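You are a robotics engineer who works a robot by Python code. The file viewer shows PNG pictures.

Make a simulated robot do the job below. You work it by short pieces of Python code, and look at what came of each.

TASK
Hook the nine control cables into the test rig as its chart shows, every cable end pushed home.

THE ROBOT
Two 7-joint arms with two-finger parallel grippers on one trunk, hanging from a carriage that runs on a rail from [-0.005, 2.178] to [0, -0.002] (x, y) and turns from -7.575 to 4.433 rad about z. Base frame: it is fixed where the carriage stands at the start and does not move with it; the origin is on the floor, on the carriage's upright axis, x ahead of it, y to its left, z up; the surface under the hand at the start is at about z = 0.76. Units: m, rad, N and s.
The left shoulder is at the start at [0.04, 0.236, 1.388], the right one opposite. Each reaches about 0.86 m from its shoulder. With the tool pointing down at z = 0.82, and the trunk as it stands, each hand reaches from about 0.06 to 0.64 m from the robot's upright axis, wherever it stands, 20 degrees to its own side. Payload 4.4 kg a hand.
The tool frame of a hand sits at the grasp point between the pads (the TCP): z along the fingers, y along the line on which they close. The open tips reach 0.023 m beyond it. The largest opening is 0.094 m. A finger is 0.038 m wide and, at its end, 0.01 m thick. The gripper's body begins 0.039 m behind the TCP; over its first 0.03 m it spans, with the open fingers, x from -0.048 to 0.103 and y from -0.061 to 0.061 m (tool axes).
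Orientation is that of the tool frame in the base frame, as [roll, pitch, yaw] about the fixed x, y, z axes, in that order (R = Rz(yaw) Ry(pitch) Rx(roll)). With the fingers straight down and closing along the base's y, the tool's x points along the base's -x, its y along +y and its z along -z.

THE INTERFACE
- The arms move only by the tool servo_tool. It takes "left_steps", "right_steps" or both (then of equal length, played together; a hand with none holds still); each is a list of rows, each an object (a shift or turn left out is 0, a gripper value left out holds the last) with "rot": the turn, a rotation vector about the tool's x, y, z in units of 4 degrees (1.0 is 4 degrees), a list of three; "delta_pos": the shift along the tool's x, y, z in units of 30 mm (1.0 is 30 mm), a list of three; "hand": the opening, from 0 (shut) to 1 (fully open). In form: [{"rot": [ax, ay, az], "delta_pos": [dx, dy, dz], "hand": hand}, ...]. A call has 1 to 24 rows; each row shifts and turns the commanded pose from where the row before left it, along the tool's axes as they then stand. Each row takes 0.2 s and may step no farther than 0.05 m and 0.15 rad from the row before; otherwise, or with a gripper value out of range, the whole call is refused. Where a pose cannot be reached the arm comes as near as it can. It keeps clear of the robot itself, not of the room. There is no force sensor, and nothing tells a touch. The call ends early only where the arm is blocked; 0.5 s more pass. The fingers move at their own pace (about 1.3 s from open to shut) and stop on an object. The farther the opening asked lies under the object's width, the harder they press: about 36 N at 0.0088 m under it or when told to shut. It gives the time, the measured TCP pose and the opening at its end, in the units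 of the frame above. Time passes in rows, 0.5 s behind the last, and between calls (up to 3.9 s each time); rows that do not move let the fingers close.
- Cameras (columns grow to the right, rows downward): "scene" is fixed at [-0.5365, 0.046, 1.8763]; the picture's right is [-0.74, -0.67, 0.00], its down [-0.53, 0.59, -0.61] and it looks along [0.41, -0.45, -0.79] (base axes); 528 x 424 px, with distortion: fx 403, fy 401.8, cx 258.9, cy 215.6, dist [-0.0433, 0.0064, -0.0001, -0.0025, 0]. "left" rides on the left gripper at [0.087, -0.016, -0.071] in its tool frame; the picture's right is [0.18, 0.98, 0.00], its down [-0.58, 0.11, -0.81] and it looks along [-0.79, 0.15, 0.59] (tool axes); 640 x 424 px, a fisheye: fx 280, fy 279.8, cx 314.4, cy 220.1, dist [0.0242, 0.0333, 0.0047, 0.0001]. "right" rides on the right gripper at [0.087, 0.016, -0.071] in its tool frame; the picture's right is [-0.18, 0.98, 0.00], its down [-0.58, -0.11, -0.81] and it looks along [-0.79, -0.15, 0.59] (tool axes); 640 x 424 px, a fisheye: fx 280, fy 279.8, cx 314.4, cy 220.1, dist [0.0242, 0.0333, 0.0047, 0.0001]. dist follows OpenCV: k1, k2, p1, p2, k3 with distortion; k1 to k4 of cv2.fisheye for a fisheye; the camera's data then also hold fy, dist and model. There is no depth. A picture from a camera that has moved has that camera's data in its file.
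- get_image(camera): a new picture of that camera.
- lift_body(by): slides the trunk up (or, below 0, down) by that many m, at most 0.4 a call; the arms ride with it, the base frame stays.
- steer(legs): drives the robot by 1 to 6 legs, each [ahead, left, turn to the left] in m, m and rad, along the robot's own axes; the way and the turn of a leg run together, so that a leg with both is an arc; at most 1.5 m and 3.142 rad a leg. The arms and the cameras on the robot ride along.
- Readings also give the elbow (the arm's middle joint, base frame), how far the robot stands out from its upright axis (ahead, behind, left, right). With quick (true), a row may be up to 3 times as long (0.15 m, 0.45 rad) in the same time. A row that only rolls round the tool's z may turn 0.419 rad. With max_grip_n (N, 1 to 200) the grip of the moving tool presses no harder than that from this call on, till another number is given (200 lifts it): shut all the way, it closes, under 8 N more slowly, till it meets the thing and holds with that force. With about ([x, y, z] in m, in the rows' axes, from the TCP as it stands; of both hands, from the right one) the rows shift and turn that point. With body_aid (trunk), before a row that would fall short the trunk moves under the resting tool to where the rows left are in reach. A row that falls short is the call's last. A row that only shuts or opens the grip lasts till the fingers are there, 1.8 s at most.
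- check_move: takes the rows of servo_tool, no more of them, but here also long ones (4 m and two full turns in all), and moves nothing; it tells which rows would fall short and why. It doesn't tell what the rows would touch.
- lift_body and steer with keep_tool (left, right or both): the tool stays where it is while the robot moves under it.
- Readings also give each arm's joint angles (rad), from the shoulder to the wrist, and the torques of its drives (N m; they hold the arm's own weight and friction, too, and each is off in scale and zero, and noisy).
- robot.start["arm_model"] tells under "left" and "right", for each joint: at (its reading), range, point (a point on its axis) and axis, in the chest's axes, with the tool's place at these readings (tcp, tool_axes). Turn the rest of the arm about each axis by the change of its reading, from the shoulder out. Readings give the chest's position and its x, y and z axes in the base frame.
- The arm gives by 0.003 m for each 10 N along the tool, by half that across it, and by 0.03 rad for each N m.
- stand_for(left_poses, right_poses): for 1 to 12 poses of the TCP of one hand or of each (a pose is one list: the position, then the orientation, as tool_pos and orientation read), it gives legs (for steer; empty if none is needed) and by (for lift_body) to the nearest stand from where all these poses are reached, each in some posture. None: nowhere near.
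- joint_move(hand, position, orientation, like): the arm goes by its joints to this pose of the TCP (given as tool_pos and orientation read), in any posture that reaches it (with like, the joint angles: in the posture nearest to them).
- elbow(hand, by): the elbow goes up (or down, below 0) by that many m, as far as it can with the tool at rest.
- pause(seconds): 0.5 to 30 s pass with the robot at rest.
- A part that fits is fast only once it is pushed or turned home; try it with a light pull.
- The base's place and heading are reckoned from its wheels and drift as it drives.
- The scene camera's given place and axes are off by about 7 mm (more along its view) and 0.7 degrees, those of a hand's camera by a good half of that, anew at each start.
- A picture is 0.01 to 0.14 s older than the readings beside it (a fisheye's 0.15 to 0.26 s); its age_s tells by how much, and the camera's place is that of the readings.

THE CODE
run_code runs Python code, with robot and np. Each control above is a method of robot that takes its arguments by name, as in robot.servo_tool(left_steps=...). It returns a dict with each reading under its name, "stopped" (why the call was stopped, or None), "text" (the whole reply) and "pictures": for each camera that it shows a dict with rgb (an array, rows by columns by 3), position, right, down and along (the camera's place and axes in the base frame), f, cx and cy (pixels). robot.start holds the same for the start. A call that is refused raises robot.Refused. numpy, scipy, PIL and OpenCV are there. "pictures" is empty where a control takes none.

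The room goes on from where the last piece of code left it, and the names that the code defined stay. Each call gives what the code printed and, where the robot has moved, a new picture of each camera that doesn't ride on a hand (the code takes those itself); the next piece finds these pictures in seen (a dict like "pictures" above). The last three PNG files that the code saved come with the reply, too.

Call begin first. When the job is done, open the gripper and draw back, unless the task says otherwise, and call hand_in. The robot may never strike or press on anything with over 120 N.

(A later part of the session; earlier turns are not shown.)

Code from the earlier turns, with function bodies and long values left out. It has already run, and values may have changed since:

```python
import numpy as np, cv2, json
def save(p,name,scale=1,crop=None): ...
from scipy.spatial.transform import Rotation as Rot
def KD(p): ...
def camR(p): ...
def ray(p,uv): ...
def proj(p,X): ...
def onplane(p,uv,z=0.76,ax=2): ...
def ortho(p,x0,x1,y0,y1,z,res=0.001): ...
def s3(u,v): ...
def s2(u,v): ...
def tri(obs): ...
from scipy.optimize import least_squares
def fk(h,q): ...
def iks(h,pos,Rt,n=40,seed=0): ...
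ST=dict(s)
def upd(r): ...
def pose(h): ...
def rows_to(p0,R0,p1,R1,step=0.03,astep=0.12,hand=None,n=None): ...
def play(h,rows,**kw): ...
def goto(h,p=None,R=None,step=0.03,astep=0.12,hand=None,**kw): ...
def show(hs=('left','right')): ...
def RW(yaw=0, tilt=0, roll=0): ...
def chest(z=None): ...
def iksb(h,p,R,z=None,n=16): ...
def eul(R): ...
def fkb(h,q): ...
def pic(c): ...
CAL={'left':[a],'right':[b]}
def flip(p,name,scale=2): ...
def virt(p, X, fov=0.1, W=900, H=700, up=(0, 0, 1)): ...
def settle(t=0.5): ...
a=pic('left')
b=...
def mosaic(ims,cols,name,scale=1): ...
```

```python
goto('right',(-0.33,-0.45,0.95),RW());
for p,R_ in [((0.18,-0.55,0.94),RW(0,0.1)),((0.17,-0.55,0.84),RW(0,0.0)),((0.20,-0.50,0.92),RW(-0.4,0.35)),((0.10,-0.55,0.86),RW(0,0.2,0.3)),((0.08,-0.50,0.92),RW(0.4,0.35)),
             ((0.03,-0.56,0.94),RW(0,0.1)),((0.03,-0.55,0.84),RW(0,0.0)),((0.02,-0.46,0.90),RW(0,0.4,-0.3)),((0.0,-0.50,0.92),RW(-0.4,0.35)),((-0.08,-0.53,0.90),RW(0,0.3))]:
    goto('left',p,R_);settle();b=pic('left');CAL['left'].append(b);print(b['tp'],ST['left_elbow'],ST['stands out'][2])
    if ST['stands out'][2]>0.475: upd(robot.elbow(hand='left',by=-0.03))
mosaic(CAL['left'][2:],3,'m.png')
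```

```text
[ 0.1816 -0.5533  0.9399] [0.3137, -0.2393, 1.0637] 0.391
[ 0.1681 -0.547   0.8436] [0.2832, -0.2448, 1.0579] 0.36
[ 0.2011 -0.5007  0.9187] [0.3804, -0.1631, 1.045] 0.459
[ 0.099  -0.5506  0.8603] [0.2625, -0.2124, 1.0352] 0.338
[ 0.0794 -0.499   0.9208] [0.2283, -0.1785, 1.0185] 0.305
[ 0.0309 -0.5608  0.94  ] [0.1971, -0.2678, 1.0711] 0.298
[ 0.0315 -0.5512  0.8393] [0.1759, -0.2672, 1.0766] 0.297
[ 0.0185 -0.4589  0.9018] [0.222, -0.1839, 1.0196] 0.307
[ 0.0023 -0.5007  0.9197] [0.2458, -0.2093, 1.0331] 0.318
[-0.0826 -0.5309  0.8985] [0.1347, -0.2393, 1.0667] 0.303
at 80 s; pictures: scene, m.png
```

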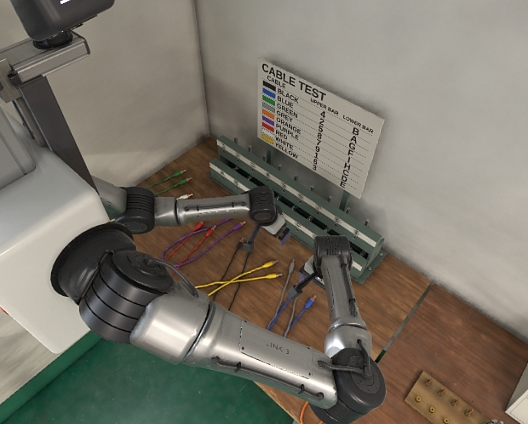

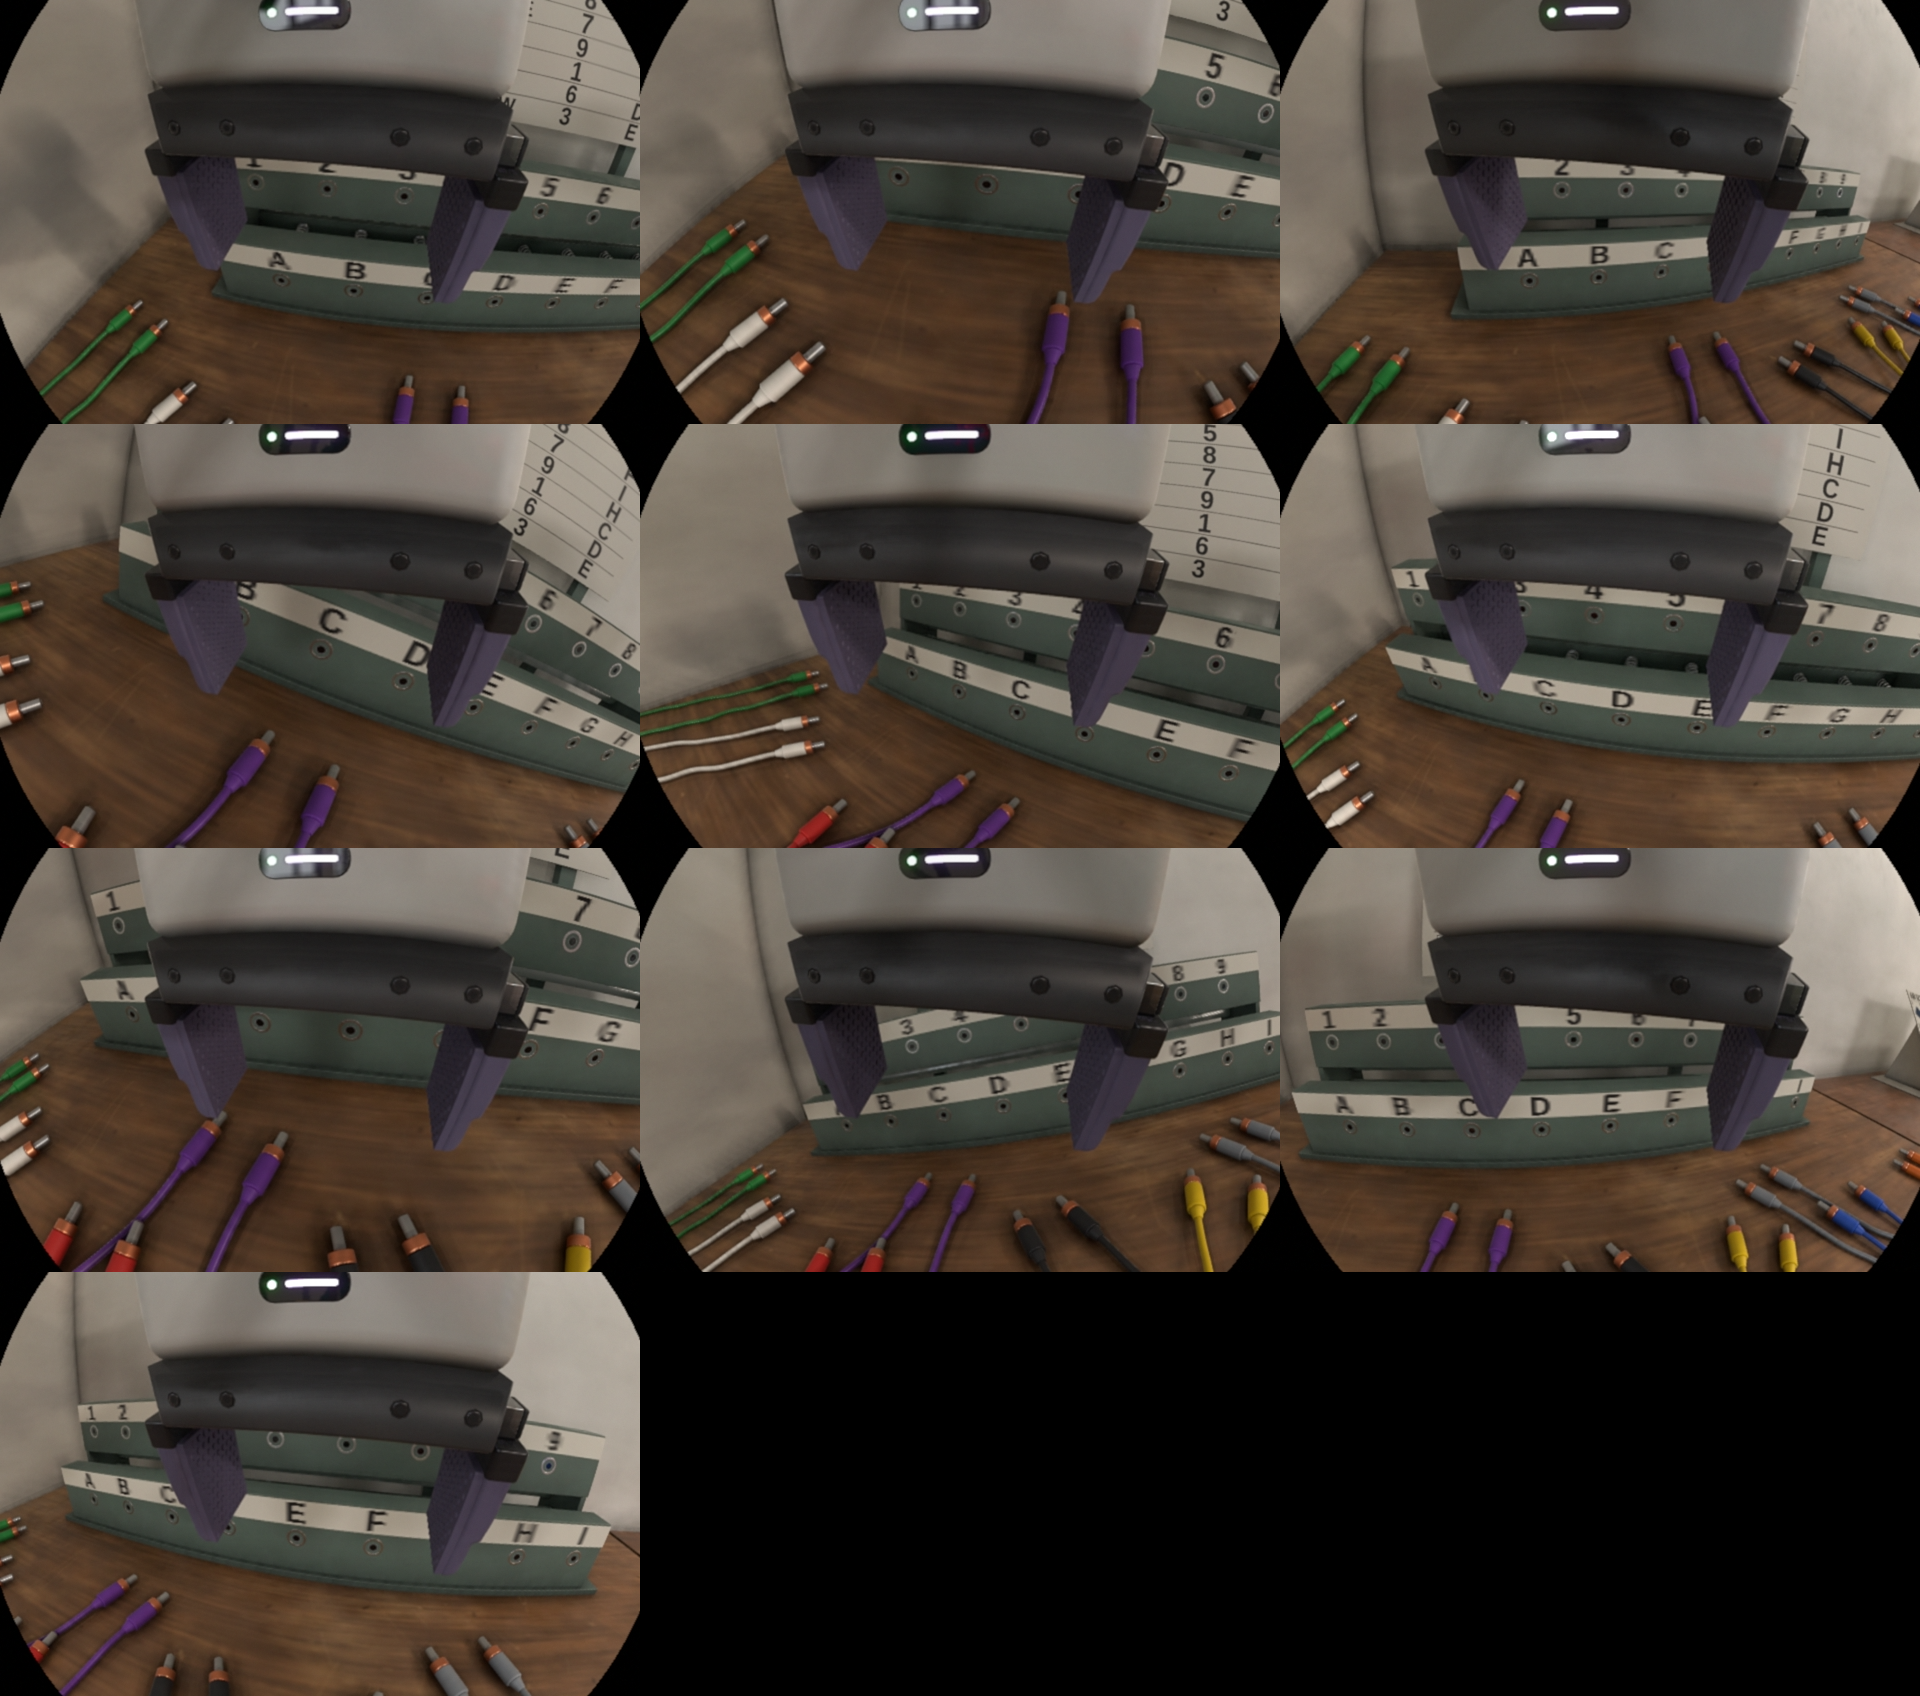

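```python
for h in CAL:
    for p in CAL[h]:
        t=p['tR'].T@(p['position']-p['tp']);rv=Rot.from_matrix(p['tR'].T@camR(p)).as_rotvec()
        print(h,t,rv)
def mz(x,y): return (639-(x%640),423-(y%424))
Rr=CAL['right'];Ll=CAL['left']
print('E',tri([(Rr[6],mz(943,606)),(Rr[7],mz(1587,717)),(Rr[8],mz(352,1126)),(Rr[9],mz(881,1117))]))
print('G',tri([(Rr[2],mz(214,204)),(Rr[3],mz(868,286)),(Rr[4],mz(1503,333)),(Rr[5],mz(315,615))]))
print('6',tri([(Rr[2],mz(91,111)),(Rr[4],mz(1372,225)),(Rr[7],mz(1616,610)),(Rr[8],mz(389,1041))]))
print('B',tri([(Ll[2],mz(353,290)),(Ll[3],mz(986,184)),(Ll[4],mz(1598,277)),(Ll[6],mz(959,690))]))
print('3',tri([(Ll[2],mz(407,196)),(Ll[4],mz(1625,190)),(Ll[6],mz(1013,620)),(Ll[9],mz(912,1046))]))
```

```text
left [ 0.0869 -0.017  -0.0717] [-0.7775 -0.6459  1.2755]
left [ 0.0857 -0.0164 -0.0719] [-0.7788 -0.6438  1.2759]
left [ 0.0875 -0.0167 -0.0719] [-0.7784 -0.6433  1.2777]
left [ 0.0871 -0.0156 -0.0717] [-0.7802 -0.6472  1.2746]
left [ 0.0873 -0.0176 -0.0722] [-0.778  -0.6487  1.2741]
left [ 0.0881 -0.0188 -0.0706] [-0.7812 -0.6454  1.2753]
left [ 0.0853 -0.016  -0.0726] [-0.7779 -0.6456  1.279 ]
left [ 0.0878 -0.0165 -0.0704] [-0.7794 -0.6474  1.2759]
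left [ 0.0878 -0.0165 -0.0713] [-0.7788 -0.6479  1.2765]
left [ 0.0865 -0.0166 -0.0715] [-0.7774 -0.6469  1.2778]
left [ 0.0859 -0.0173 -0.0708] [-0.7794 -0.6454  1.2776]
left [ 0.088  -0.018  -0.0729] [-0.78   -0.6467  1.2775]
right [ 0.0867  0.0148 -0.0719] [-0.6792 -0.8159  1.611 ]
right [ 0.0853  0.0152 -0.0724] [-0.68   -0.8137  1.6117]
right [ 0.0862  0.0146 -0.0725] [-0.6726 -0.8146  1.6105]
right [ 0.0868  0.0163 -0.072 ] [-0.6775 -0.8145  1.6095]
right [ 0.0855  0.0157 -0.0718] [-0.6774 -0.8116  1.6112]
right [ 0.088  0.015 -0.073] [-0.6777 -0.8141  1.6127]
right [ 0.0864  0.0157 -0.0706] [-0.6771 -0.8153  1.6124]
right [ 0.0863  0.0147 -0.0716] [-0.6792 -0.8145  1.6142]
right [ 0.0863  0.0155 -0.0713] [-0.6772 -0.8178  1.6117]
right [ 0.085   0.0144 -0.0722] [-0.6777 -0.8148  1.6113]
right [ 0.0862  0.0152 -0.0719] [-0.6763 -0.8151  1.61  ]
E (array([-0.0384, -0.6389,  0.8039]), [array([-0.5, -0.8]), array([-0. ,  1.7]), array([1.1, 1.6]), array([-1.7, -2.4])])
G (array([-0.1783, -0.6337,  0.808 ]), [array([-0.2, -1.8]), array([-0. ,  2.1]), array([-0.8,  0.4]), array([-0. , -1.9])])
6 (array([-0.075 , -0.6768,  0.8884]), [array([ 0.3, -2.1]), array([-2.8,  0.9]), array([-0.9, -0.8]), array([2.1, 1.5])])
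B (array([ 0.1681, -0.6363,  0.8046]), [array([0.1, 0.3]), array([-1.7,  0.2]), array([0.7, 1.8]), array([ 1.2, -1.8])])
3 (array([ 0.1311, -0.6815,  0.8838]), [array([ 1.8, -0.3]), array([-0.8,  0.7]), array([-0.8, -1.2]), array([0.4, 0.6])])
at 80 s; pictures: none, as the robot has not moved
```

```python
from scipy import ndimage as ndi
H={}
for i,c in enumerate('ABCDEFGHI'): H[c]=np.array([0.238-0.0694*i,-0.636,0.805])
for i in range(9): H[str(i+1)]=np.array([0.270-0.0694*i,-0.679,0.886])
# gripper mask per camera (open fingers): low variance over views
def gmask(h):
    A=np.array([p['rgb'].astype(float) for p in CAL[h]])
    g=(A[...,1]-(A[...,0]+A[...,2])/2)
    return g.max(0)
def darkspot(p,uv,rad=7):
    g=p['rgb'].astype(float).mean(2)
    d=ndi.gaussian_filter(g,1.2)-ndi.gaussian_filter(g,3.5)
    u,v=int(round(uv[0])),int(round(uv[1]))
    if not(14<u<626 and 14<v<410): return None
    w=d[v-rad:v+rad+1,u-rad:u+rad+1];j,i=np.unravel_index(w.argmin(),w.shape)
    if min(i,j)==0 or max(i,j)==2*rad: return None
    u+=i-rad;v+=j-rad
    if not(12<u<628 and 12<v<412): return None
    du=(d[v,u-1]-d[v,u+1])/(2*(d[v,u-1]-2*d[v,u]+d[v,u+1]));dv=(d[v-1,u]-d[v+1,u])/(2*(d[v-1,u]-2*d[v,u]+d[v+1,u]))
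    dist=0
    ring=np.array([p['rgb'][int(round(v+9*np.sin(a))),int(round(u+9*np.cos(a)))] for a in np.linspace(0,6.28,12)]).astype(float)
    gr=(ring[:,1]-ring[:,2]>2)&(ring[:,1]>=ring[:,0]-8)
    return np.array([u+du,v+dv]),-d[v,u],gr.mean()
ALL=CAL['left']+CAL['right']
def detect(cams,rad=7):
    obs=[]
    for k,p in enumerate(cams):
        for n,X in H.items():
            if np.linalg.norm(X-p['position'])>0.36: continue
            r=darkspot(p,proj(p,X)[0],rad)
            if r and r[1]>8 and r[2]>0.55: obs.append((k,n,r[0]))
    return obs
obs=detect(ALL);print(len(obs))
names=list(H)
def corr(p,c):
    q=dict(p);Rc=camR(p);Rn=Rc@Rot.from_rotvec(c[3:]).as_matrix()
    q['position']=p['position']+Rc@c[:3];q['right'],q['down'],q['along']=Rn.T;return q
def fromtool(p):
    q=dict(p);h=p['cam'];t,Rm=MOUNT[h];Rn=p['tR']@Rm
    q['position']=p['tp']+p['tR']@t;q['right'],q['down'],q['along']=Rn.T;return q
MOUNT={h:(np.mean([p['tR'].T@(p['position']-p['tp']) for p in CAL[h]],0),Rot.from_matrix([p['tR'].T@camR(p) for p in CAL[h]]).mean().as_matrix()) for h in CAL}
def BA(cams,obs):
    def f(x):
        cs=[corr(p,x[0:6] if p['cam']=='left' else x[6:12]) for p in cams]
        X=x[12:].reshape(-1,3);P=[proj(c,X) for c in cs]
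        return np.concatenate([P[k][names.index(n)]-uv for k,n,uv in obs])
    x0=np.r_[np.zeros(12),np.concatenate([H[n] for n in names])]
    r=least_squares(f,x0,loss='soft_l1',f_scale=0.5,x_scale=0.01)
    e=np.linalg.norm(r.fun.reshape(-1,2),axis=1);print('median',np.median(e),'n>1.5',(e>1.5).sum());print(r.x[:6],r.x[6:12])
    return r.x,e
x1,e1=BA(ALL,obs);x2,e2=BA([fromtool(p) for p in ALL],obs)
print(x1[12:].reshape(-1,3))
```

```text
153
median 0.6319027276203322 n>1.5 13
[-0.0001  0.0018 -0.0022 -0.001   0.0024  0.0074] [-0.0029  0.0002  0.004   0.0011 -0.0033 -0.0001]
median 0.5676721686787043 n>1.5 20
[ 0.0016  0.0016  0.0002  0.0012 -0.0013  0.0062] [-0.0017  0.0003  0.0057  0.0027 -0.0035 -0.001 ]
[[ 0.2389 -0.6348  0.8069]
 [ 0.1687 -0.6357  0.8062]
 [ 0.0986 -0.6359  0.806 ]
 [ 0.0282 -0.6359  0.806 ]
 [-0.042  -0.6367  0.8053]
 [-0.1121 -0.6364  0.8055]
 [-0.1818 -0.6363  0.8057]
 [-0.2519 -0.6357  0.8065]
 [-0.3218 -0.6364  0.8063]
 [ 0.2718 -0.6786  0.8874]
 [ 0.2028 -0.6806  0.8864]
 [ 0.1326 -0.6809  0.886 ]
 [ 0.0622 -0.6806  0.8858]
 [-0.0078 -0.6816  0.8857]
 [-0.0779 -0.6817  0.8856]
 [-0.1477 -0.6809  0.8856]
 [-0.2177 -0.6812  0.8856]
 [-0.2879 -0.6804  0.8865]]
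at 80 s; pictures: none, as the robot has not moved
```

```python
def rigpts(g):
    # g: x,y,z of E, yaw, pitch, dx,dy,dz upper, 
    Rr_=Rot.from_euler('z',g[3]).as_matrix();o={}
    for i,c in enumerate('ABCDEFGHI'): o[c]=g[:3]+Rr_@np.array([-(i-4)*g[4],0,0])
    for i in range(9): o[str(i+1)]=g[:3]+Rr_@(np.array([-(i-4)*g[4],0,0])+g[5:8])
    return o
H={n:x1[12:].reshape(-1,3)[i] for i,n in enumerate(names)}
C1=[corr(p,x1[0:6] if p['cam']=='left' else x1[6:12]) for p in ALL]
obs=detect(C1,3);print(len(obs))
ALLT=[fromtool(p) for p in ALL]
def pdiff(a,b):
    return np.r_[a['position']-b['position'],Rot.from_matrix(camR(a)@camR(b).T).as_rotvec()]
byv=[[(n,uv) for k2,n,uv in obs if k2==k] for k in range(len(ALL))]
def f(x,full=False):
    P=rigpts(x[12:20]);res=[];dd=[]
    for k,p in enumerate(ALL):
        c=x[0:6] if p['cam']=='left' else x[6:12]
        a=corr(p,c);b=corr(ALLT[k],c);v=corr(a,x[20+6*k:26+6*k])
        if byv[k]: res.append(((proj(v,[P[n] for n,_ in byv[k]])-np.array([uv for _,uv in byv[k]]))/0.25).ravel())
        d1,d2=pdiff(v,a),pdiff(v,b);w=np.r_[[1/.0008]*3,[1/.002]*3]
        dd.append(np.r_[d1,d2]);res+= [d1*w,d2*w]
    if full: return np.array(dd),res
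    return np.concatenate(res)
x0=np.r_[x1[:12],-0.042,-0.636,0.806,0,0.07,0.035,-0.045,0.08,np.zeros(6*len(ALL))]
r=least_squares(f,x0,loss='soft_l1',x_scale=0.01,max_nfev=25)
XB=r.x;dd,res=f(XB,True);print(XB[:6],XB[6:12],XB[12:20]);print(dd.std(0)*1000)
print('px',np.median(np.abs(np.concatenate([q for q in res if len(q)!=6])))*0.25)
cov=np.linalg.inv(r.jac.T@r.jac);print(np.sqrt(np.diag(cov))[:20]*1000)
```

```text
158
[ 0.0024  0.0023 -0.0006 -0.0009 -0.0021  0.0063] [-0.0016  0.0004  0.0047  0.0013 -0.0025  0.0005] [-0.0404 -0.6373  0.8058  0.0008  0.0701  0.0341 -0.045   0.0801]
[0.4792 0.5514 0.4556 0.6778 2.37   1.0407 0.54   0.4419 0.4359 1.0282 2.4395 1.1162]
px 0.07024094887284349
[0.7196 0.9722 0.7785 1.9493 1.6023 0.9377 0.7106 0.9543 0.7794 1.9572 1.5882 0.9566 0.6492 0.6854 0.8736 1.6425 0.1228 0.0863 0.1796 0.1677]
at 80 s; pictures: none, as the robot has not moved
```

```python
CC={'left':XB[:6].copy(),'right':XB[6:12].copy()};G=XB[12:20].copy();G[4]=0.07;H=rigpts(G)
VP=[corr(corr(p,CC[p['cam']]),XB[20+6*k:26+6*k]) for k,p in enumerate(ALL)]
def grid(im,x1,y0,res,step=0.01,lab=2):
    im=im.copy();h,w=im.shape[:2]
    for k in range(int(np.floor(x1/step)),int(np.floor((x1-w*res)/step)),-1):
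        u=int(round((x1-k*step)/res));cv2.line(im,(u,0),(u,8),(255,255,255),1)
        if k%lab==0: cv2.putText(im,'%d'%round(k*step*1000),(u-14,22),0,0.42,(255,255,255),1,cv2.LINE_AA)
    for k in range(int(np.ceil(y0/step)),int(np.ceil((y0+h*res)/step))):
        v=int(round((k*step-y0)/res));cv2.line(im,(0,v),(8,v),(255,255,255),1)
        if k%lab==0: cv2.putText(im,'%d'%round(k*step*1000),(10,v+4),0,0.42,(255,255,255),1,cv2.LINE_AA)
    return im
def front(p,x0,x1,z0,z1,y,res):
    XX,ZZ=np.meshgrid(np.arange(x1,x0,-res),np.arange(z1,z0,-res))
    uv=proj(p,np.c_[XX.ravel(),np.full(XX.size,y),ZZ.ravel()]).reshape(*XX.shape,2).astype(np.float32)
    return cv2.remap(p['rgb'],uv[...,0],uv[...,1],cv2.INTER_CUBIC)
nl=len(CAL['left'])
ims=[]
for k,n in [(nl+1,'F'),(nl+5,'G'),(nl+6,'E'),(nl+7,'E'),(nl+7,'6'),(nl+2,'6')]:
    X=H[n];im=front(VP[k],X[0]-.02,X[0]+.02,X[2]-.02,X[2]+.04,X[1],0.0001)[:600,:400].copy();cv2.drawMarker(im,(200,400),(255,0,0),0,10);ims.append(im)
mosaic(ims,3,'m.png')
# table height by photo-consistency
def ncc(a,b):
    a=a-ndi.gaussian_filter(a,6);b=b-ndi.gaussian_filter(b,6);return (a*b).sum()/np.sqrt((a*a).sum()*(b*b).sum())
for (i,j,box) in [(nl+1,nl+6,(-0.13,-0.05,-0.59,-0.53)),(nl+1,nl+8,(-0.13,-0.05,-0.59,-0.53)),(3,1,(0.15,0.25,-0.59,-0.52)),(3,4,(0.15,0.25,-0.59,-0.52)),(nl+2,nl,(-0.38,-0.28,-0.58,-0.50))]:
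    zs=np.arange(0.745,0.77,0.0005);sc=[ncc(ortho(VP[i],*box,z,0.0005).astype(float).mean(2),ortho(VP[j],*box,z,0.0005).astype(float).mean(2)) for z in zs]
    print(zs[np.argmax(sc)],max(sc))
```

```text
0.7684999999999974 0.3117090832259362
0.7689999999999974 0.6854408722319686
0.762999999999998 0.49227923305963683
0.7609999999999982 0.7644919518863922
0.7674999999999975 0.17111247175491345
at 80 s; pictures: m.png
```

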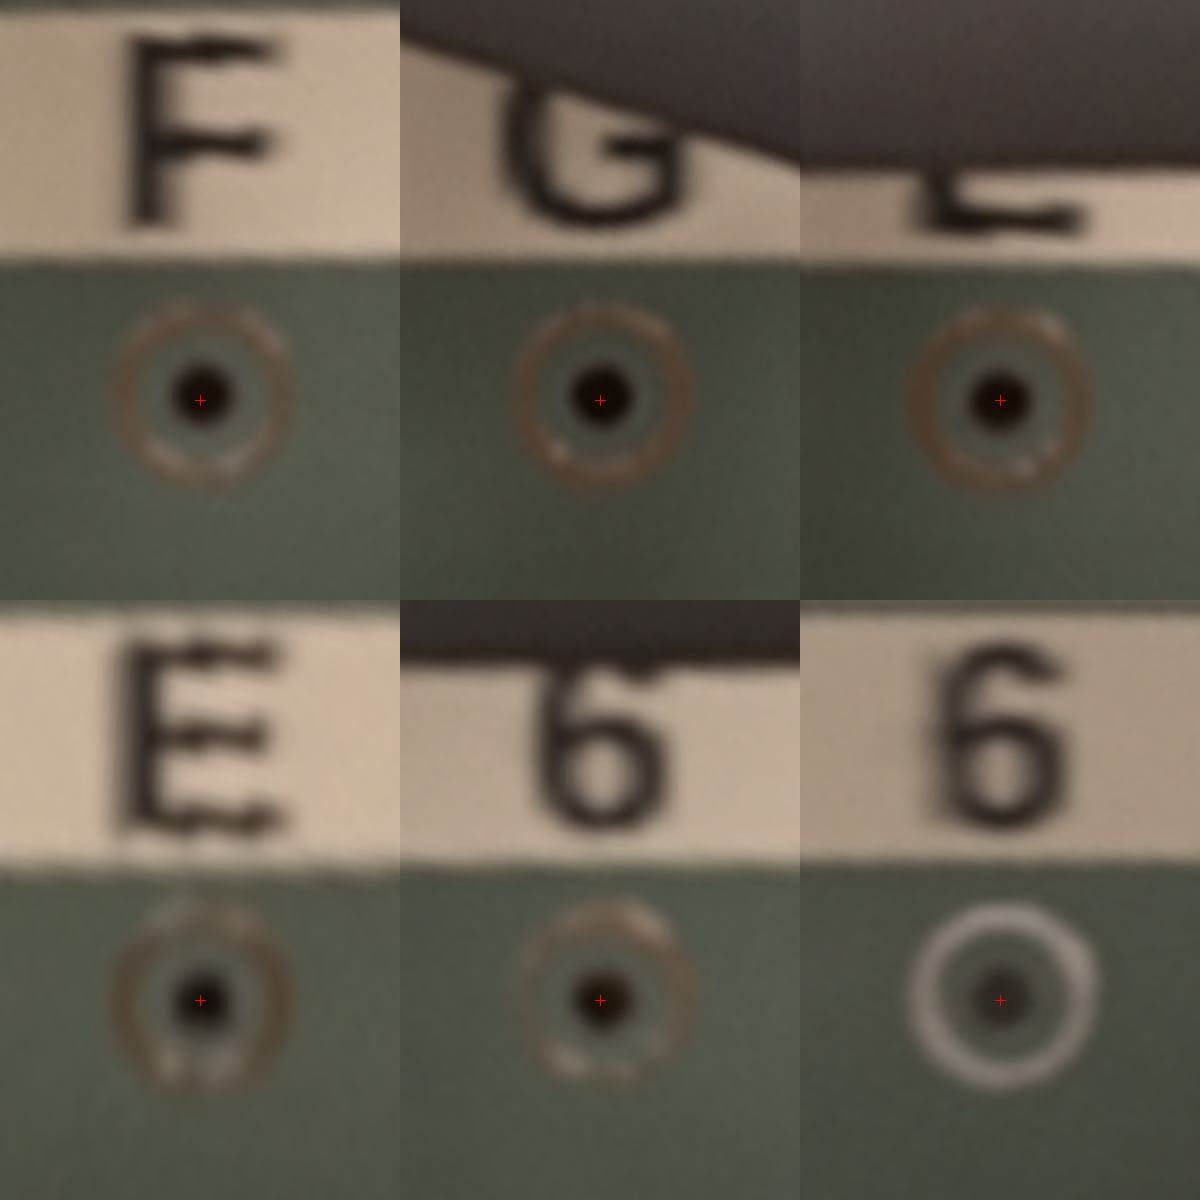

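```python
ims=[]
for k in [nl+1,nl+6,nl+8,nl+5,nl+10,nl]:
    ims.append(grid(ortho(VP[k],-0.28,-0.04,-0.64,-0.42,0.768,0.0004),-0.04,-0.64,0.0004))
mosaic(ims,3,'m.png')
```

```text
at 80 s; pictures: m.png
```

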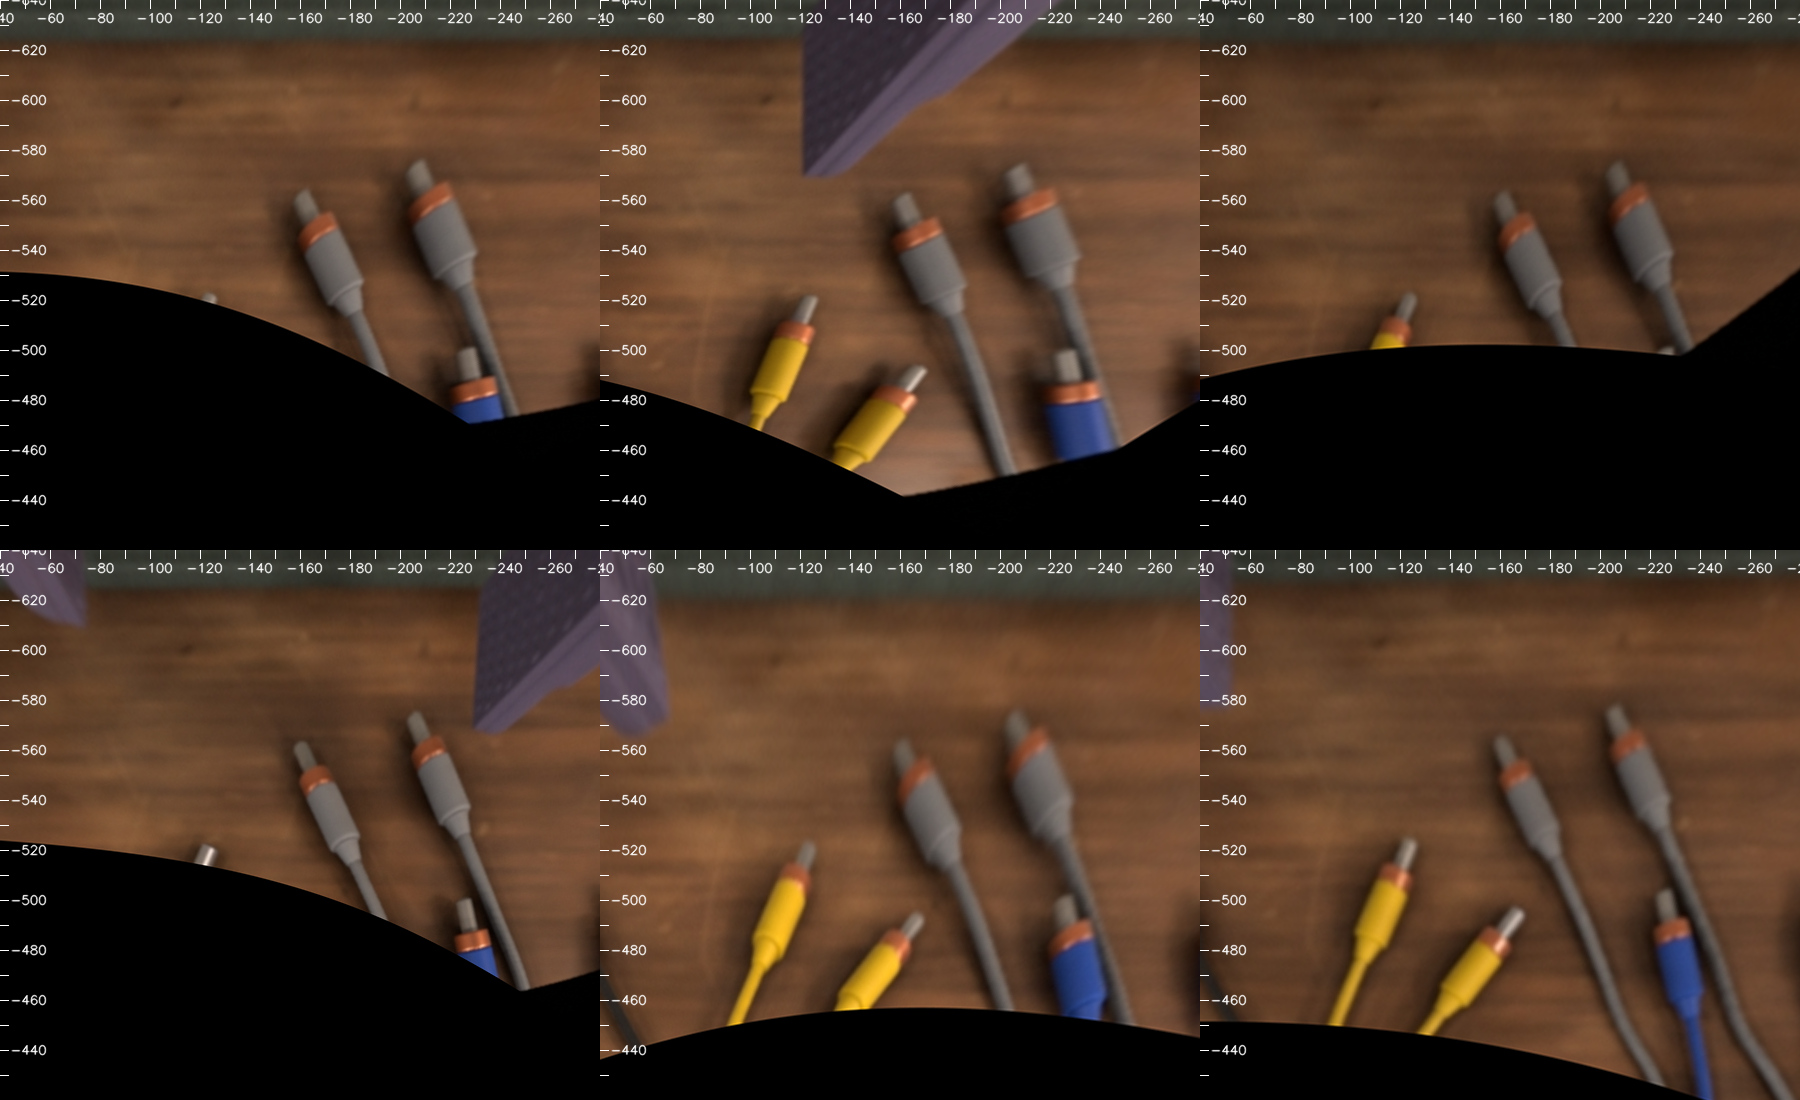

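```python
from scipy.optimize import minimize
DIM=dict(l1=0.012,l2=0.018,l3=0.043,r1=0.003,r2=0.0062,r3=0.007)
def axdir(yaw,pitch=0): # yaw 0: tip points to -y; yaw>0 ccw ; pitch>0 tip up
    return np.array([np.sin(yaw)*np.cos(pitch),-np.cos(yaw)*np.cos(pitch),np.sin(pitch)])
def edges(C,T,a,D=None):
    D=D or DIM;P=[];N=[];W=[];lab=[]
    v=C-T;vp=v-a*(v@a);dp=np.linalg.norm(vp);e1=vp/dp;e2=np.cross(a,e1)
    for k,(s0,s1,r,n) in enumerate([(0,D['l1']-.002,D['r1'],5),(D['l1'],D['l2'],D['r2'],3),(D['l2'],D['l3'],D['r3'],10)]):
        c=r/dp
        for sg in(-1,1):
            nn=e1*c+sg*e2*np.sqrt(1-c*c)
            for t in np.linspace(s0+.0012,s1-.0012,n): P.append(T-a*t+nn*r);N.append(nn);W.append(1);lab.append(k)
    for k,(t,r,angs) in enumerate([(0,D['r1'],np.linspace(-.9,.9,5)),(D['l1'],D['r2'],np.linspace(-1.1,1.1,9)),(D['l2'],D['r3'],np.linspace(-1.1,1.1,9))]):
        for an in angs: P.append(T-a*t+r*(e1*np.cos(an)+e2*np.sin(an)));N.append(a);W.append(1);lab.append(3+k)
    return np.array(P),np.array(N),np.array(lab)
def prep(p):
    if 'lab' not in p:
        p['lab']=cv2.GaussianBlur(cv2.cvtColor(p['rgb'].astype(np.float32)/255,cv2.COLOR_RGB2Lab),(0,0),0.7)
    return p['lab']
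def samp(im,uv):
    return np.stack([ndi.map_coordinates(im[...,c],[uv[:,1],uv[:,0]],order=1,mode='nearest') for c in range(3)],1)
def escore(p,T,a,D=None,w=1.2,sel=None):
    P,N,lab=edges(p['position'],T,a,D)
    if sel is not None: m=sel(P,lab);P,N=P[m],N[m]
    uv=proj(p,np.r_[P,P+N*1e-3]);n=len(P);d=uv[n:]-uv[:n];uv=uv[:n];d/=np.linalg.norm(d,axis=1)[:,None]
    im=prep(p);c=samp(im,np.r_[uv+w*d,uv-w*d]);g=np.linalg.norm((c[:n]-c[n:])*[0.7,1,1],axis=1)
    return np.sqrt(g+1).mean()
def overlay(p,plugs,X,fov=0.08,W=600,Hh=600,up=(0,0,1),pts=()):
    v=virt(p,X,fov,W,Hh,up);im=v['rgb'].copy()
    for T,a in plugs:
        for u in proj(v,edges(p['position'],T,a)[0]): cv2.circle(im,(int(round(u[0])),int(round(u[1]))),1,(0,255,255),-1)
    for q in pts: u=proj(v,q)[0];cv2.drawMarker(im,(int(round(u[0])),int(round(u[1]))),(255,0,0),0,12)
    return im
out=[]
for views,init in [([nl+6,nl,nl+10],(-0.1235,-0.523,0.768,-0.42)),([nl+6,nl,nl+10],(-0.168,-0.495,0.768,-0.75)),([3,5,8],(0.068,-0.562,0.768,-0.05))]:
    def cost(x):
        D=dict(zip(DIM,x[5:]/1000));return -sum(escore(VP[k],x[:3]/1000,axdir(x[3]/50,x[4]/50),D) for k in views)
    x=np.r_[np.array(init[:3])*1000,init[3]*50,0,np.array(list(DIM.values()))*1000]
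    best=min(((cost(x+np.r_[dx,dy,0,da,np.zeros(7)]),dx,dy,da) for dx in range(-8,9,2) for dy in range(-8,9,2) for da in (-5,0,5)))
    x+=np.r_[best[1],best[2],0,best[3],np.zeros(7)]
    for i in range(2): x=minimize(cost,x,method='Nelder-Mead',options=dict(initial_simplex=np.r_[[x],x+np.eye(11)*0.7],maxfev=900)).x
    print(np.round(x,2),cost(x));out.append(overlay(VP[views[0]],[(x[:3]/1000,axdir(x[3]/50,x[4]/50))],x[:3]/1000-0.025*axdir(x[3]/50)))
mosaic(out,3,'m.png')
```

```text
[-124.15 -521.16  767.93  -20.61    0.41   12.69   20.41   40.9     2.57    5.3     6.5 ] -12.918175364485322
[-167.31 -492.7   768.34  -33.93    0.75   12.7    20.4    38.29    2.44    5.24    6.49] -12.845082885224485
[  62.75 -566.14  768.1    -8.3     0.95   12.49   20.14   42.21    2.9     5.7     6.41] -12.137528888298343
at 80 s; pictures: m.png
```

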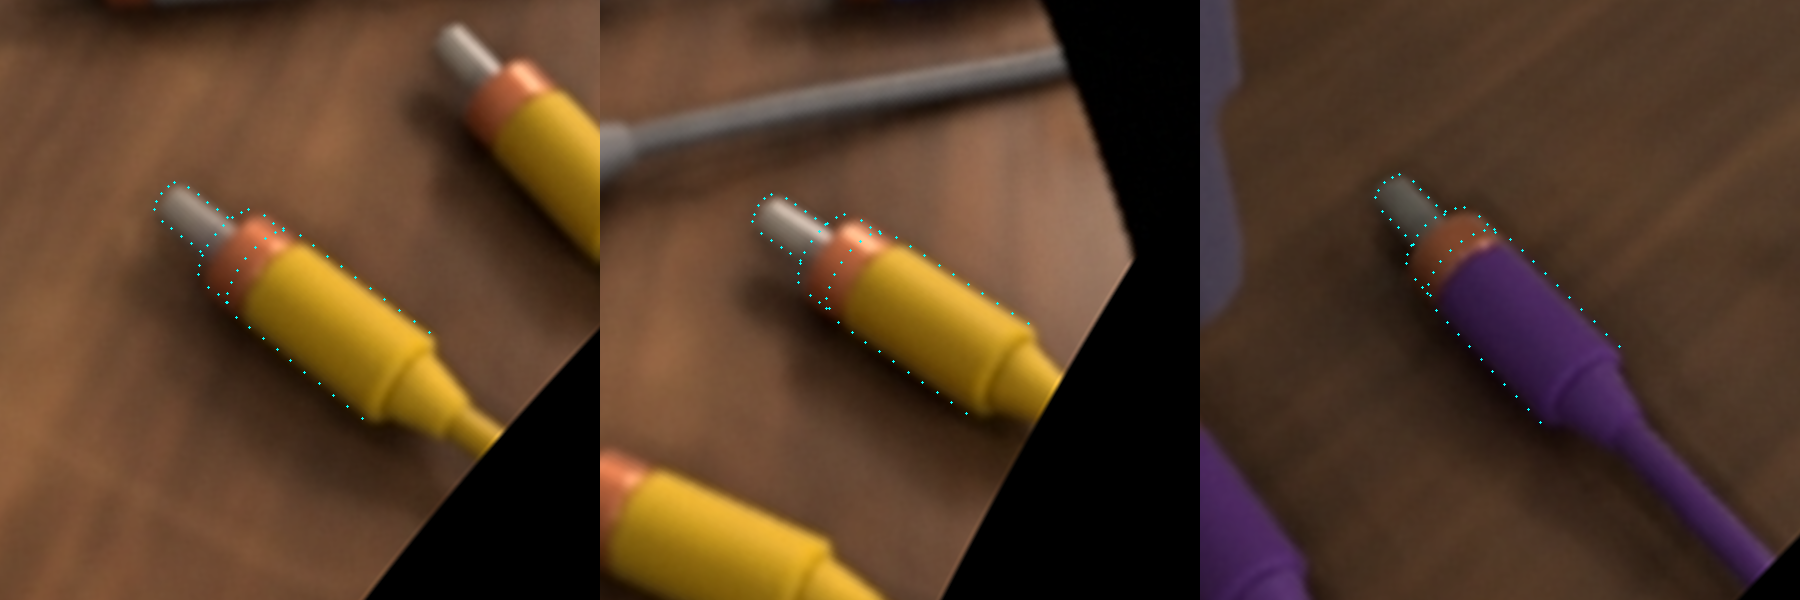

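```python
DIM=dict(l1=0.0126,l2=0.0203,l3=0.044,r1=0.0026,r2=0.0055,r3=0.0065)
ZP=0.768
MT={}
for h in CAL:
    t,Rm=MOUNT[h];MT[h]=(t+Rm@CC[h][:3],Rm@Rot.from_rotvec(CC[h][3:]).as_matrix());print(h,MT[h][0])
def intool(p):
    q=dict(p);t,Rm=MT[p['cam']];q['position']=t;q['right'],q['down'],q['along']=Rm.T;return q
def setpose(p,pos,Rc):
    p['position']=pos;p['right'],p['down'],p['along']=Rc.T
    t,Rm=MT[p['cam']];p['tR']=Rc@Rm.T;p['tp']=pos-p['tR']@t
def cpic(h):
    p=pic(h);a=corr(p,CC[h]);b=corr(fromtool(p),CC[h]);p['tp0'],p['tR0']=p['tp'],p['tR']
    setpose(p,(a['position']+b['position'])/2,Rot.from_matrix([camR(a),camR(b)]).mean().as_matrix());return p
ims=[]
for h in CAL:
    q=intool(CAL[h][-1]);w=0.047
    for sg in(-1,1):
        pts=[(x,sg*w,0.023) for x in(-0.019,0,0.019)]+[(x,sg*w,0) for x in(-0.019,0.019)]
        ims.append(overlay(q,[],(0,sg*w,0.01),0.06,450,450,(0,0,-1),pts))
mosaic(ims,4,'m.png')
```

```text
left [ 0.0866 -0.0144 -0.0738]
right [ 0.0825  0.0129 -0.0695]
at 80 s; pictures: m.png
```

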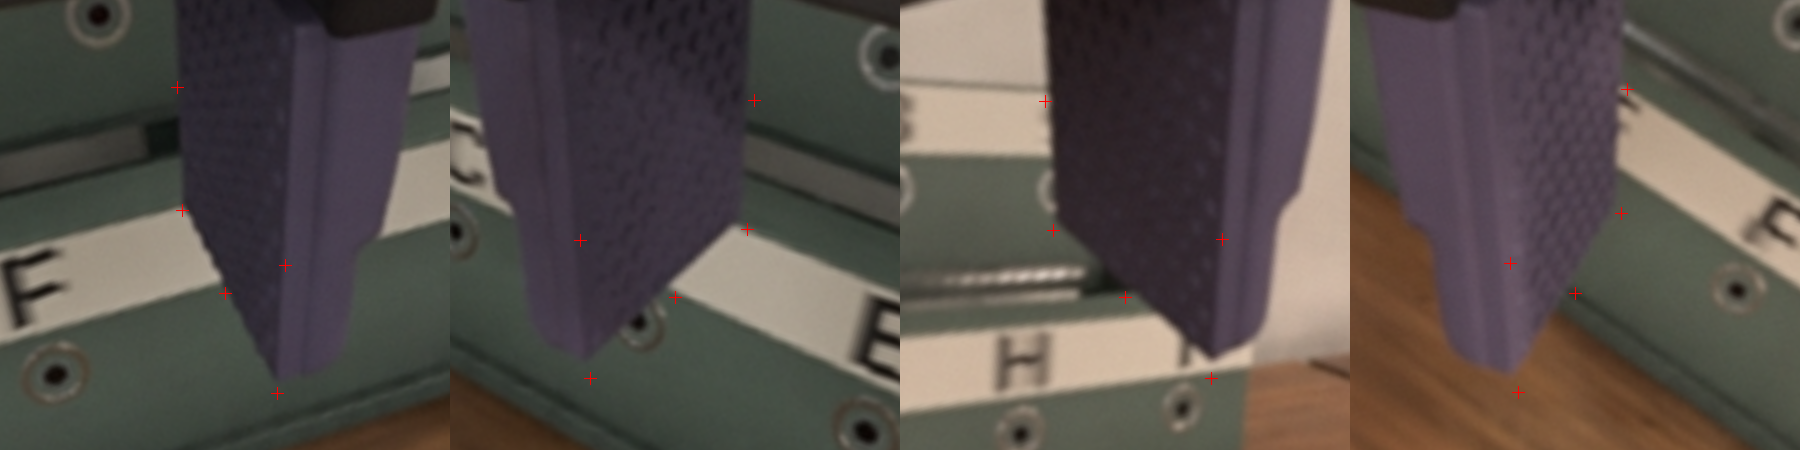

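```python
def W(w): return float(np.clip(w/0.094,0,1))
def grip(h,w,n=1,**kw): return play(h,[{'hand':W(w)}]+[{}]*(n-1),**kw)
SG=0.042;ZG=0.0175
def graspose(T,yaw,sg=SG):
    return np.array(T)-axdir(yaw)*sg+[0,0,ZG],RW(yaw)
def fitplug(ps,T,yaw,pitch=0,free='xya',rng=8,arng=0.15,sel=None):
    if isinstance(ps,dict): ps=[ps]
    T=np.array(T,float);x0=np.r_[T*1000,yaw*50,pitch*50];idx=['xyzap'.index(c) for c in free]
    def cost(x):
        a=axdir(x[3]/50,x[4]/50);return -np.mean([escore(p,x[:3]/1000,a,sel=sel) for p in ps])
    cands=[x0]
    if rng:
        cs=[]
        for da in np.arange(-arng,arng+1e-6,0.075):
            a=axdir(yaw+da,pitch);Tc=T-0.025*axdir(yaw,pitch)+0.025*a
            for dx in np.arange(-rng,rng+.1,2):
                for dy in np.arange(-rng,rng+.1,2):
                    x=np.r_[Tc*1000+[dx,dy,0],(yaw+da)*50,pitch*50];cs.append((cost(x),x))
        cs.sort(key=lambda c:c[0]);cands=[c[1] for c in cs[:4]]
    best=None
    for x in cands:
        def c2(y): z=x.copy();z[idx]=y;return cost(z)
        y=x[idx];r=minimize(c2,y,method='Nelder-Mead',options=dict(initial_simplex=np.r_[[y],y+np.eye(len(y))*0.8],xatol=0.02,fatol=1e-4))
        if best is None or r.fun<best[0]: z=x.copy();z[idx]=r.x;best=(r.fun,z)
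    x=best[1];return x[:3]/1000,x[3]/50,x[4]/50,-best[0]
goto('left',(0.10,-0.47,0.95),RW())
T=np.array([-0.413,-0.492,ZP]);yaw=0.15
p,R_=graspose(T,yaw);goto('right',p+[0,0,0.10],R_,hand=W(0.045));goto('right',p+[0,0.0,0.045]);settle();show()
b=cpic('right');flip(b,'r.png',1.5)
T,yaw,_,sc=fitplug(b,T,yaw,rng=16);print(T,yaw,sc)
save(overlay(b,[(T,axdir(yaw))],T-0.025*axdir(yaw),0.12),'v.png')
```

```text
left [ 0.1011 -0.4697  0.9492] [-3.142  0.003  1.571] w 0.0942 q [ 0.358  0.122 -0.515  1.674  0.291 -1.92   0.565] elb [ 0.2624 -0.1976  1.0302]
right [-0.4202 -0.4502  0.831 ] [ 3.139 -0.006  1.722] w 0.0447 q [ 0.578  0.899 -1.141  1.339  1.072 -1.075  0.276] elb [-0.5115 -0.1864  1.1592]
t 84.4 base [-0.0016, 0.0028, -1.575] chest [0.001, 0.0014, 1.3669] out [0.522, 0.094, 0.333, 0.586]
[-0.4128 -0.5007  0.768 ] 0.2069116764106456 4.1303678034779
at 84 s; pictures: scene, r.png, v.png
```

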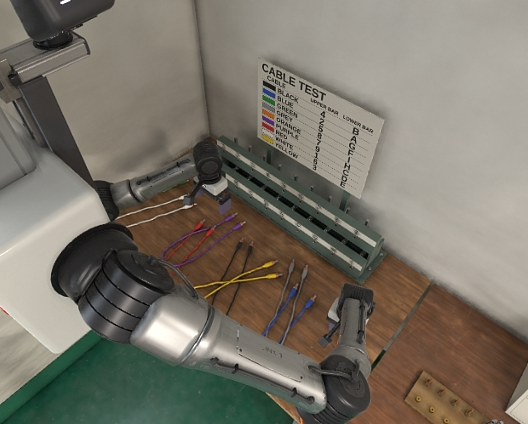

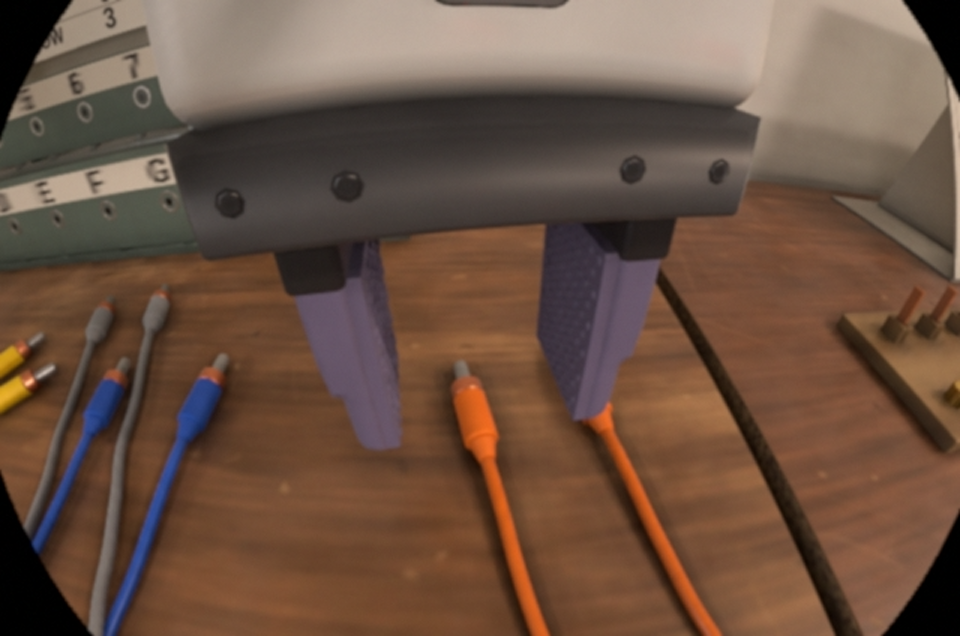

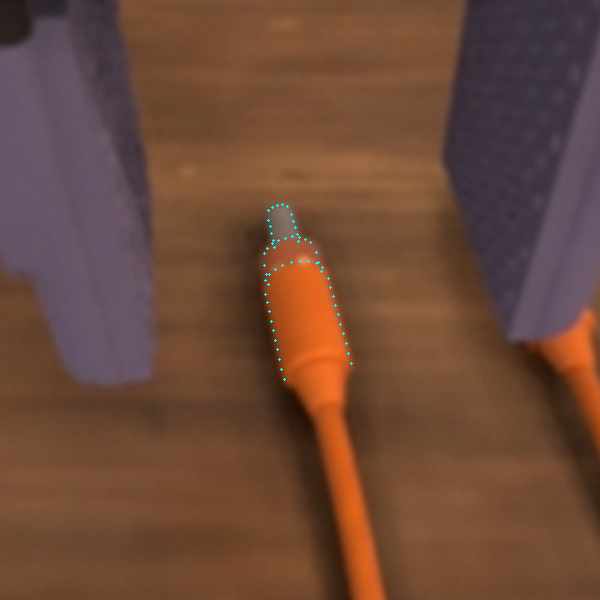

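```python
def rel(h,d=(0,0,0),rv=(0,0,0),step=0.01,astep=0.1,hand=None,**kw):
    p0,R0=pose(h);return play(h,rows_to(p0,R0,p0+np.array(d),Rot.from_rotvec(rv).as_matrix()@R0,step,astep,hand),**kw)
def relto(h,b,p,R_,**kw): # move from the pose in picture b to p,R_
    return rel(h,np.array(p)-b['tp'],Rot.from_matrix(R_@b['tR'].T).as_rotvec(),**kw)
p,R_=graspose(T,yaw);relto('right',b,p+[0,0,0.02],R_,hand=W(0.034));rel('right',(0,0,-0.013));
b=cpic('right');T2,yaw2,_,sc=fitplug(b,T,yaw,rng=2,arng=0);print(T2,yaw2,sc,b['tp'],ST['right_joint torques'])
p,R_=graspose(T2,yaw2);relto('right',b,p,R_,step=0.003)
b=cpic('right');T3,yaw3,_,sc=fitplug(b,T,yaw,rng=2,arng=0);print(T3,yaw3,sc,b['tp'],ST['right_joint torques'])
print('in tool',b['tR'].T@(T3-b['tp']),b['tR'].T@axdir(yaw3))
a=cpic('left')
mosaic([overlay(b,[(T3,axdir(yaw3))],T3-0.025*axdir(yaw3),0.1),overlay(a,[],T3,0.2)],2,'v.png')
```

```text
[-0.4115 -0.4989  0.768 ] 0.20564173860492097 3.6480049095332956 [-0.4208 -0.4579  0.7937] [14.63, 9.68, 4.62, 3.07, -0.1, -0.03, 0.35]
[-0.4114 -0.4982  0.768 ] 0.20567410167216962 3.58028962317013 [-0.4195 -0.4587  0.7859] [15.45, 9.32, 4.68, 2.47, -0.08, -0.07, 0.35]
in tool [-0.0403  0.      0.0179] [-1.      0.0016  0.0018]
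at 87 s; pictures: scene, v.png
```

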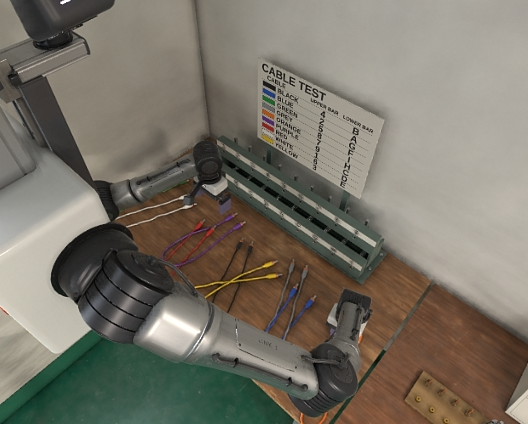

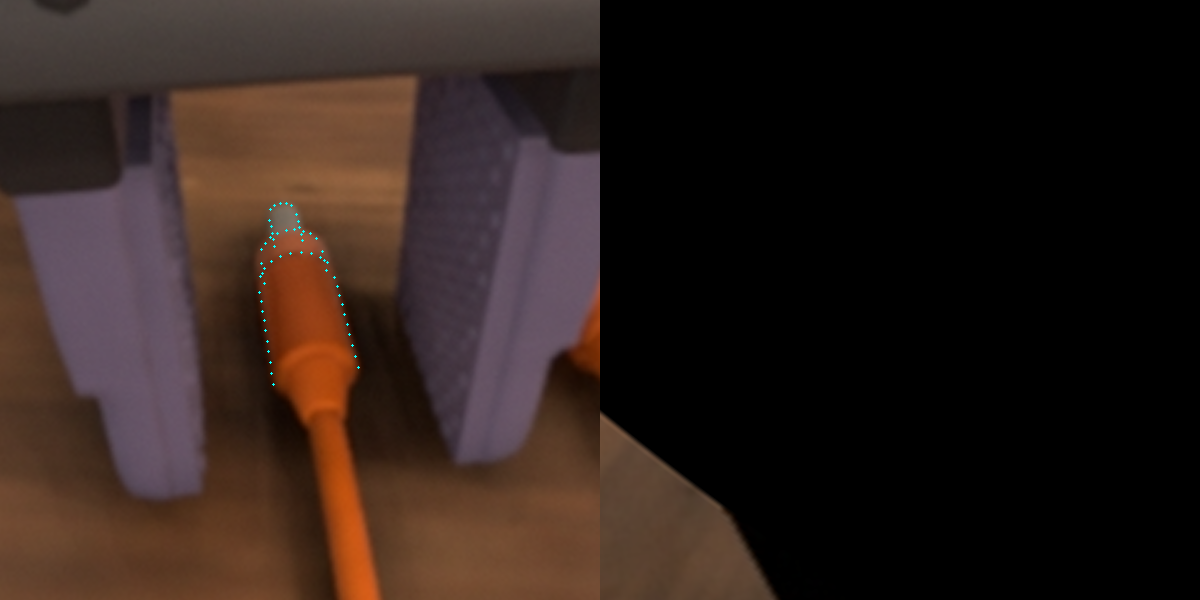

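```python
settle()
b=cpic('right');T3,yaw3,_,sc=fitplug(b,T,yaw,rng=2,arng=0);print(T3,yaw3,sc,b['tp'],b['tp0'],b['age_s'])
print('in tool',b['tR'].T@(T3-b['tp']),b['tR'].T@axdir(yaw3))
print(fitplug(b,T3,yaw3,free='xyza',rng=0))
r=grip('right',0.0,2);print(ST['right_grip_width']);settle()
b2=cpic('right');T4,yaw4,_,sc=fitplug(b2,T3,yaw3,rng=0);print(T4,yaw4,sc,b2['tp'])
print('in tool',b2['tR'].T@(T4-b2['tp']),b2['tR'].T@axdir(yaw4))
mosaic([overlay(b,[(T3,axdir(yaw3))],T3-0.025*axdir(yaw3),0.08),overlay(b2,[(T4,axdir(yaw4))],T3-0.025*axdir(yaw3),0.08)],2,'v.png')
```

```text
[-0.4117 -0.5007  0.768 ] 0.2045694482608821 3.554446903520566 [-0.4195 -0.4588  0.7862] [-0.4191 -0.459   0.7861] 0.23
in tool [-0.0425 -0.0009  0.0183] [-1.     -0.0003  0.0019]
(array([-0.4119, -0.4978,  0.7701]), np.float64(0.2059185724708547), np.float64(0.0), np.float64(3.5856453456953115))
0.0115
[-0.4121 -0.5001  0.768 ] 0.24868091205568787 2.6159409450620137 [-0.4195 -0.4588  0.7862]
in tool [-0.0419 -0.0011  0.0183] [-0.999   0.0438  0.0018]
at 90 s; pictures: scene, v.png
```

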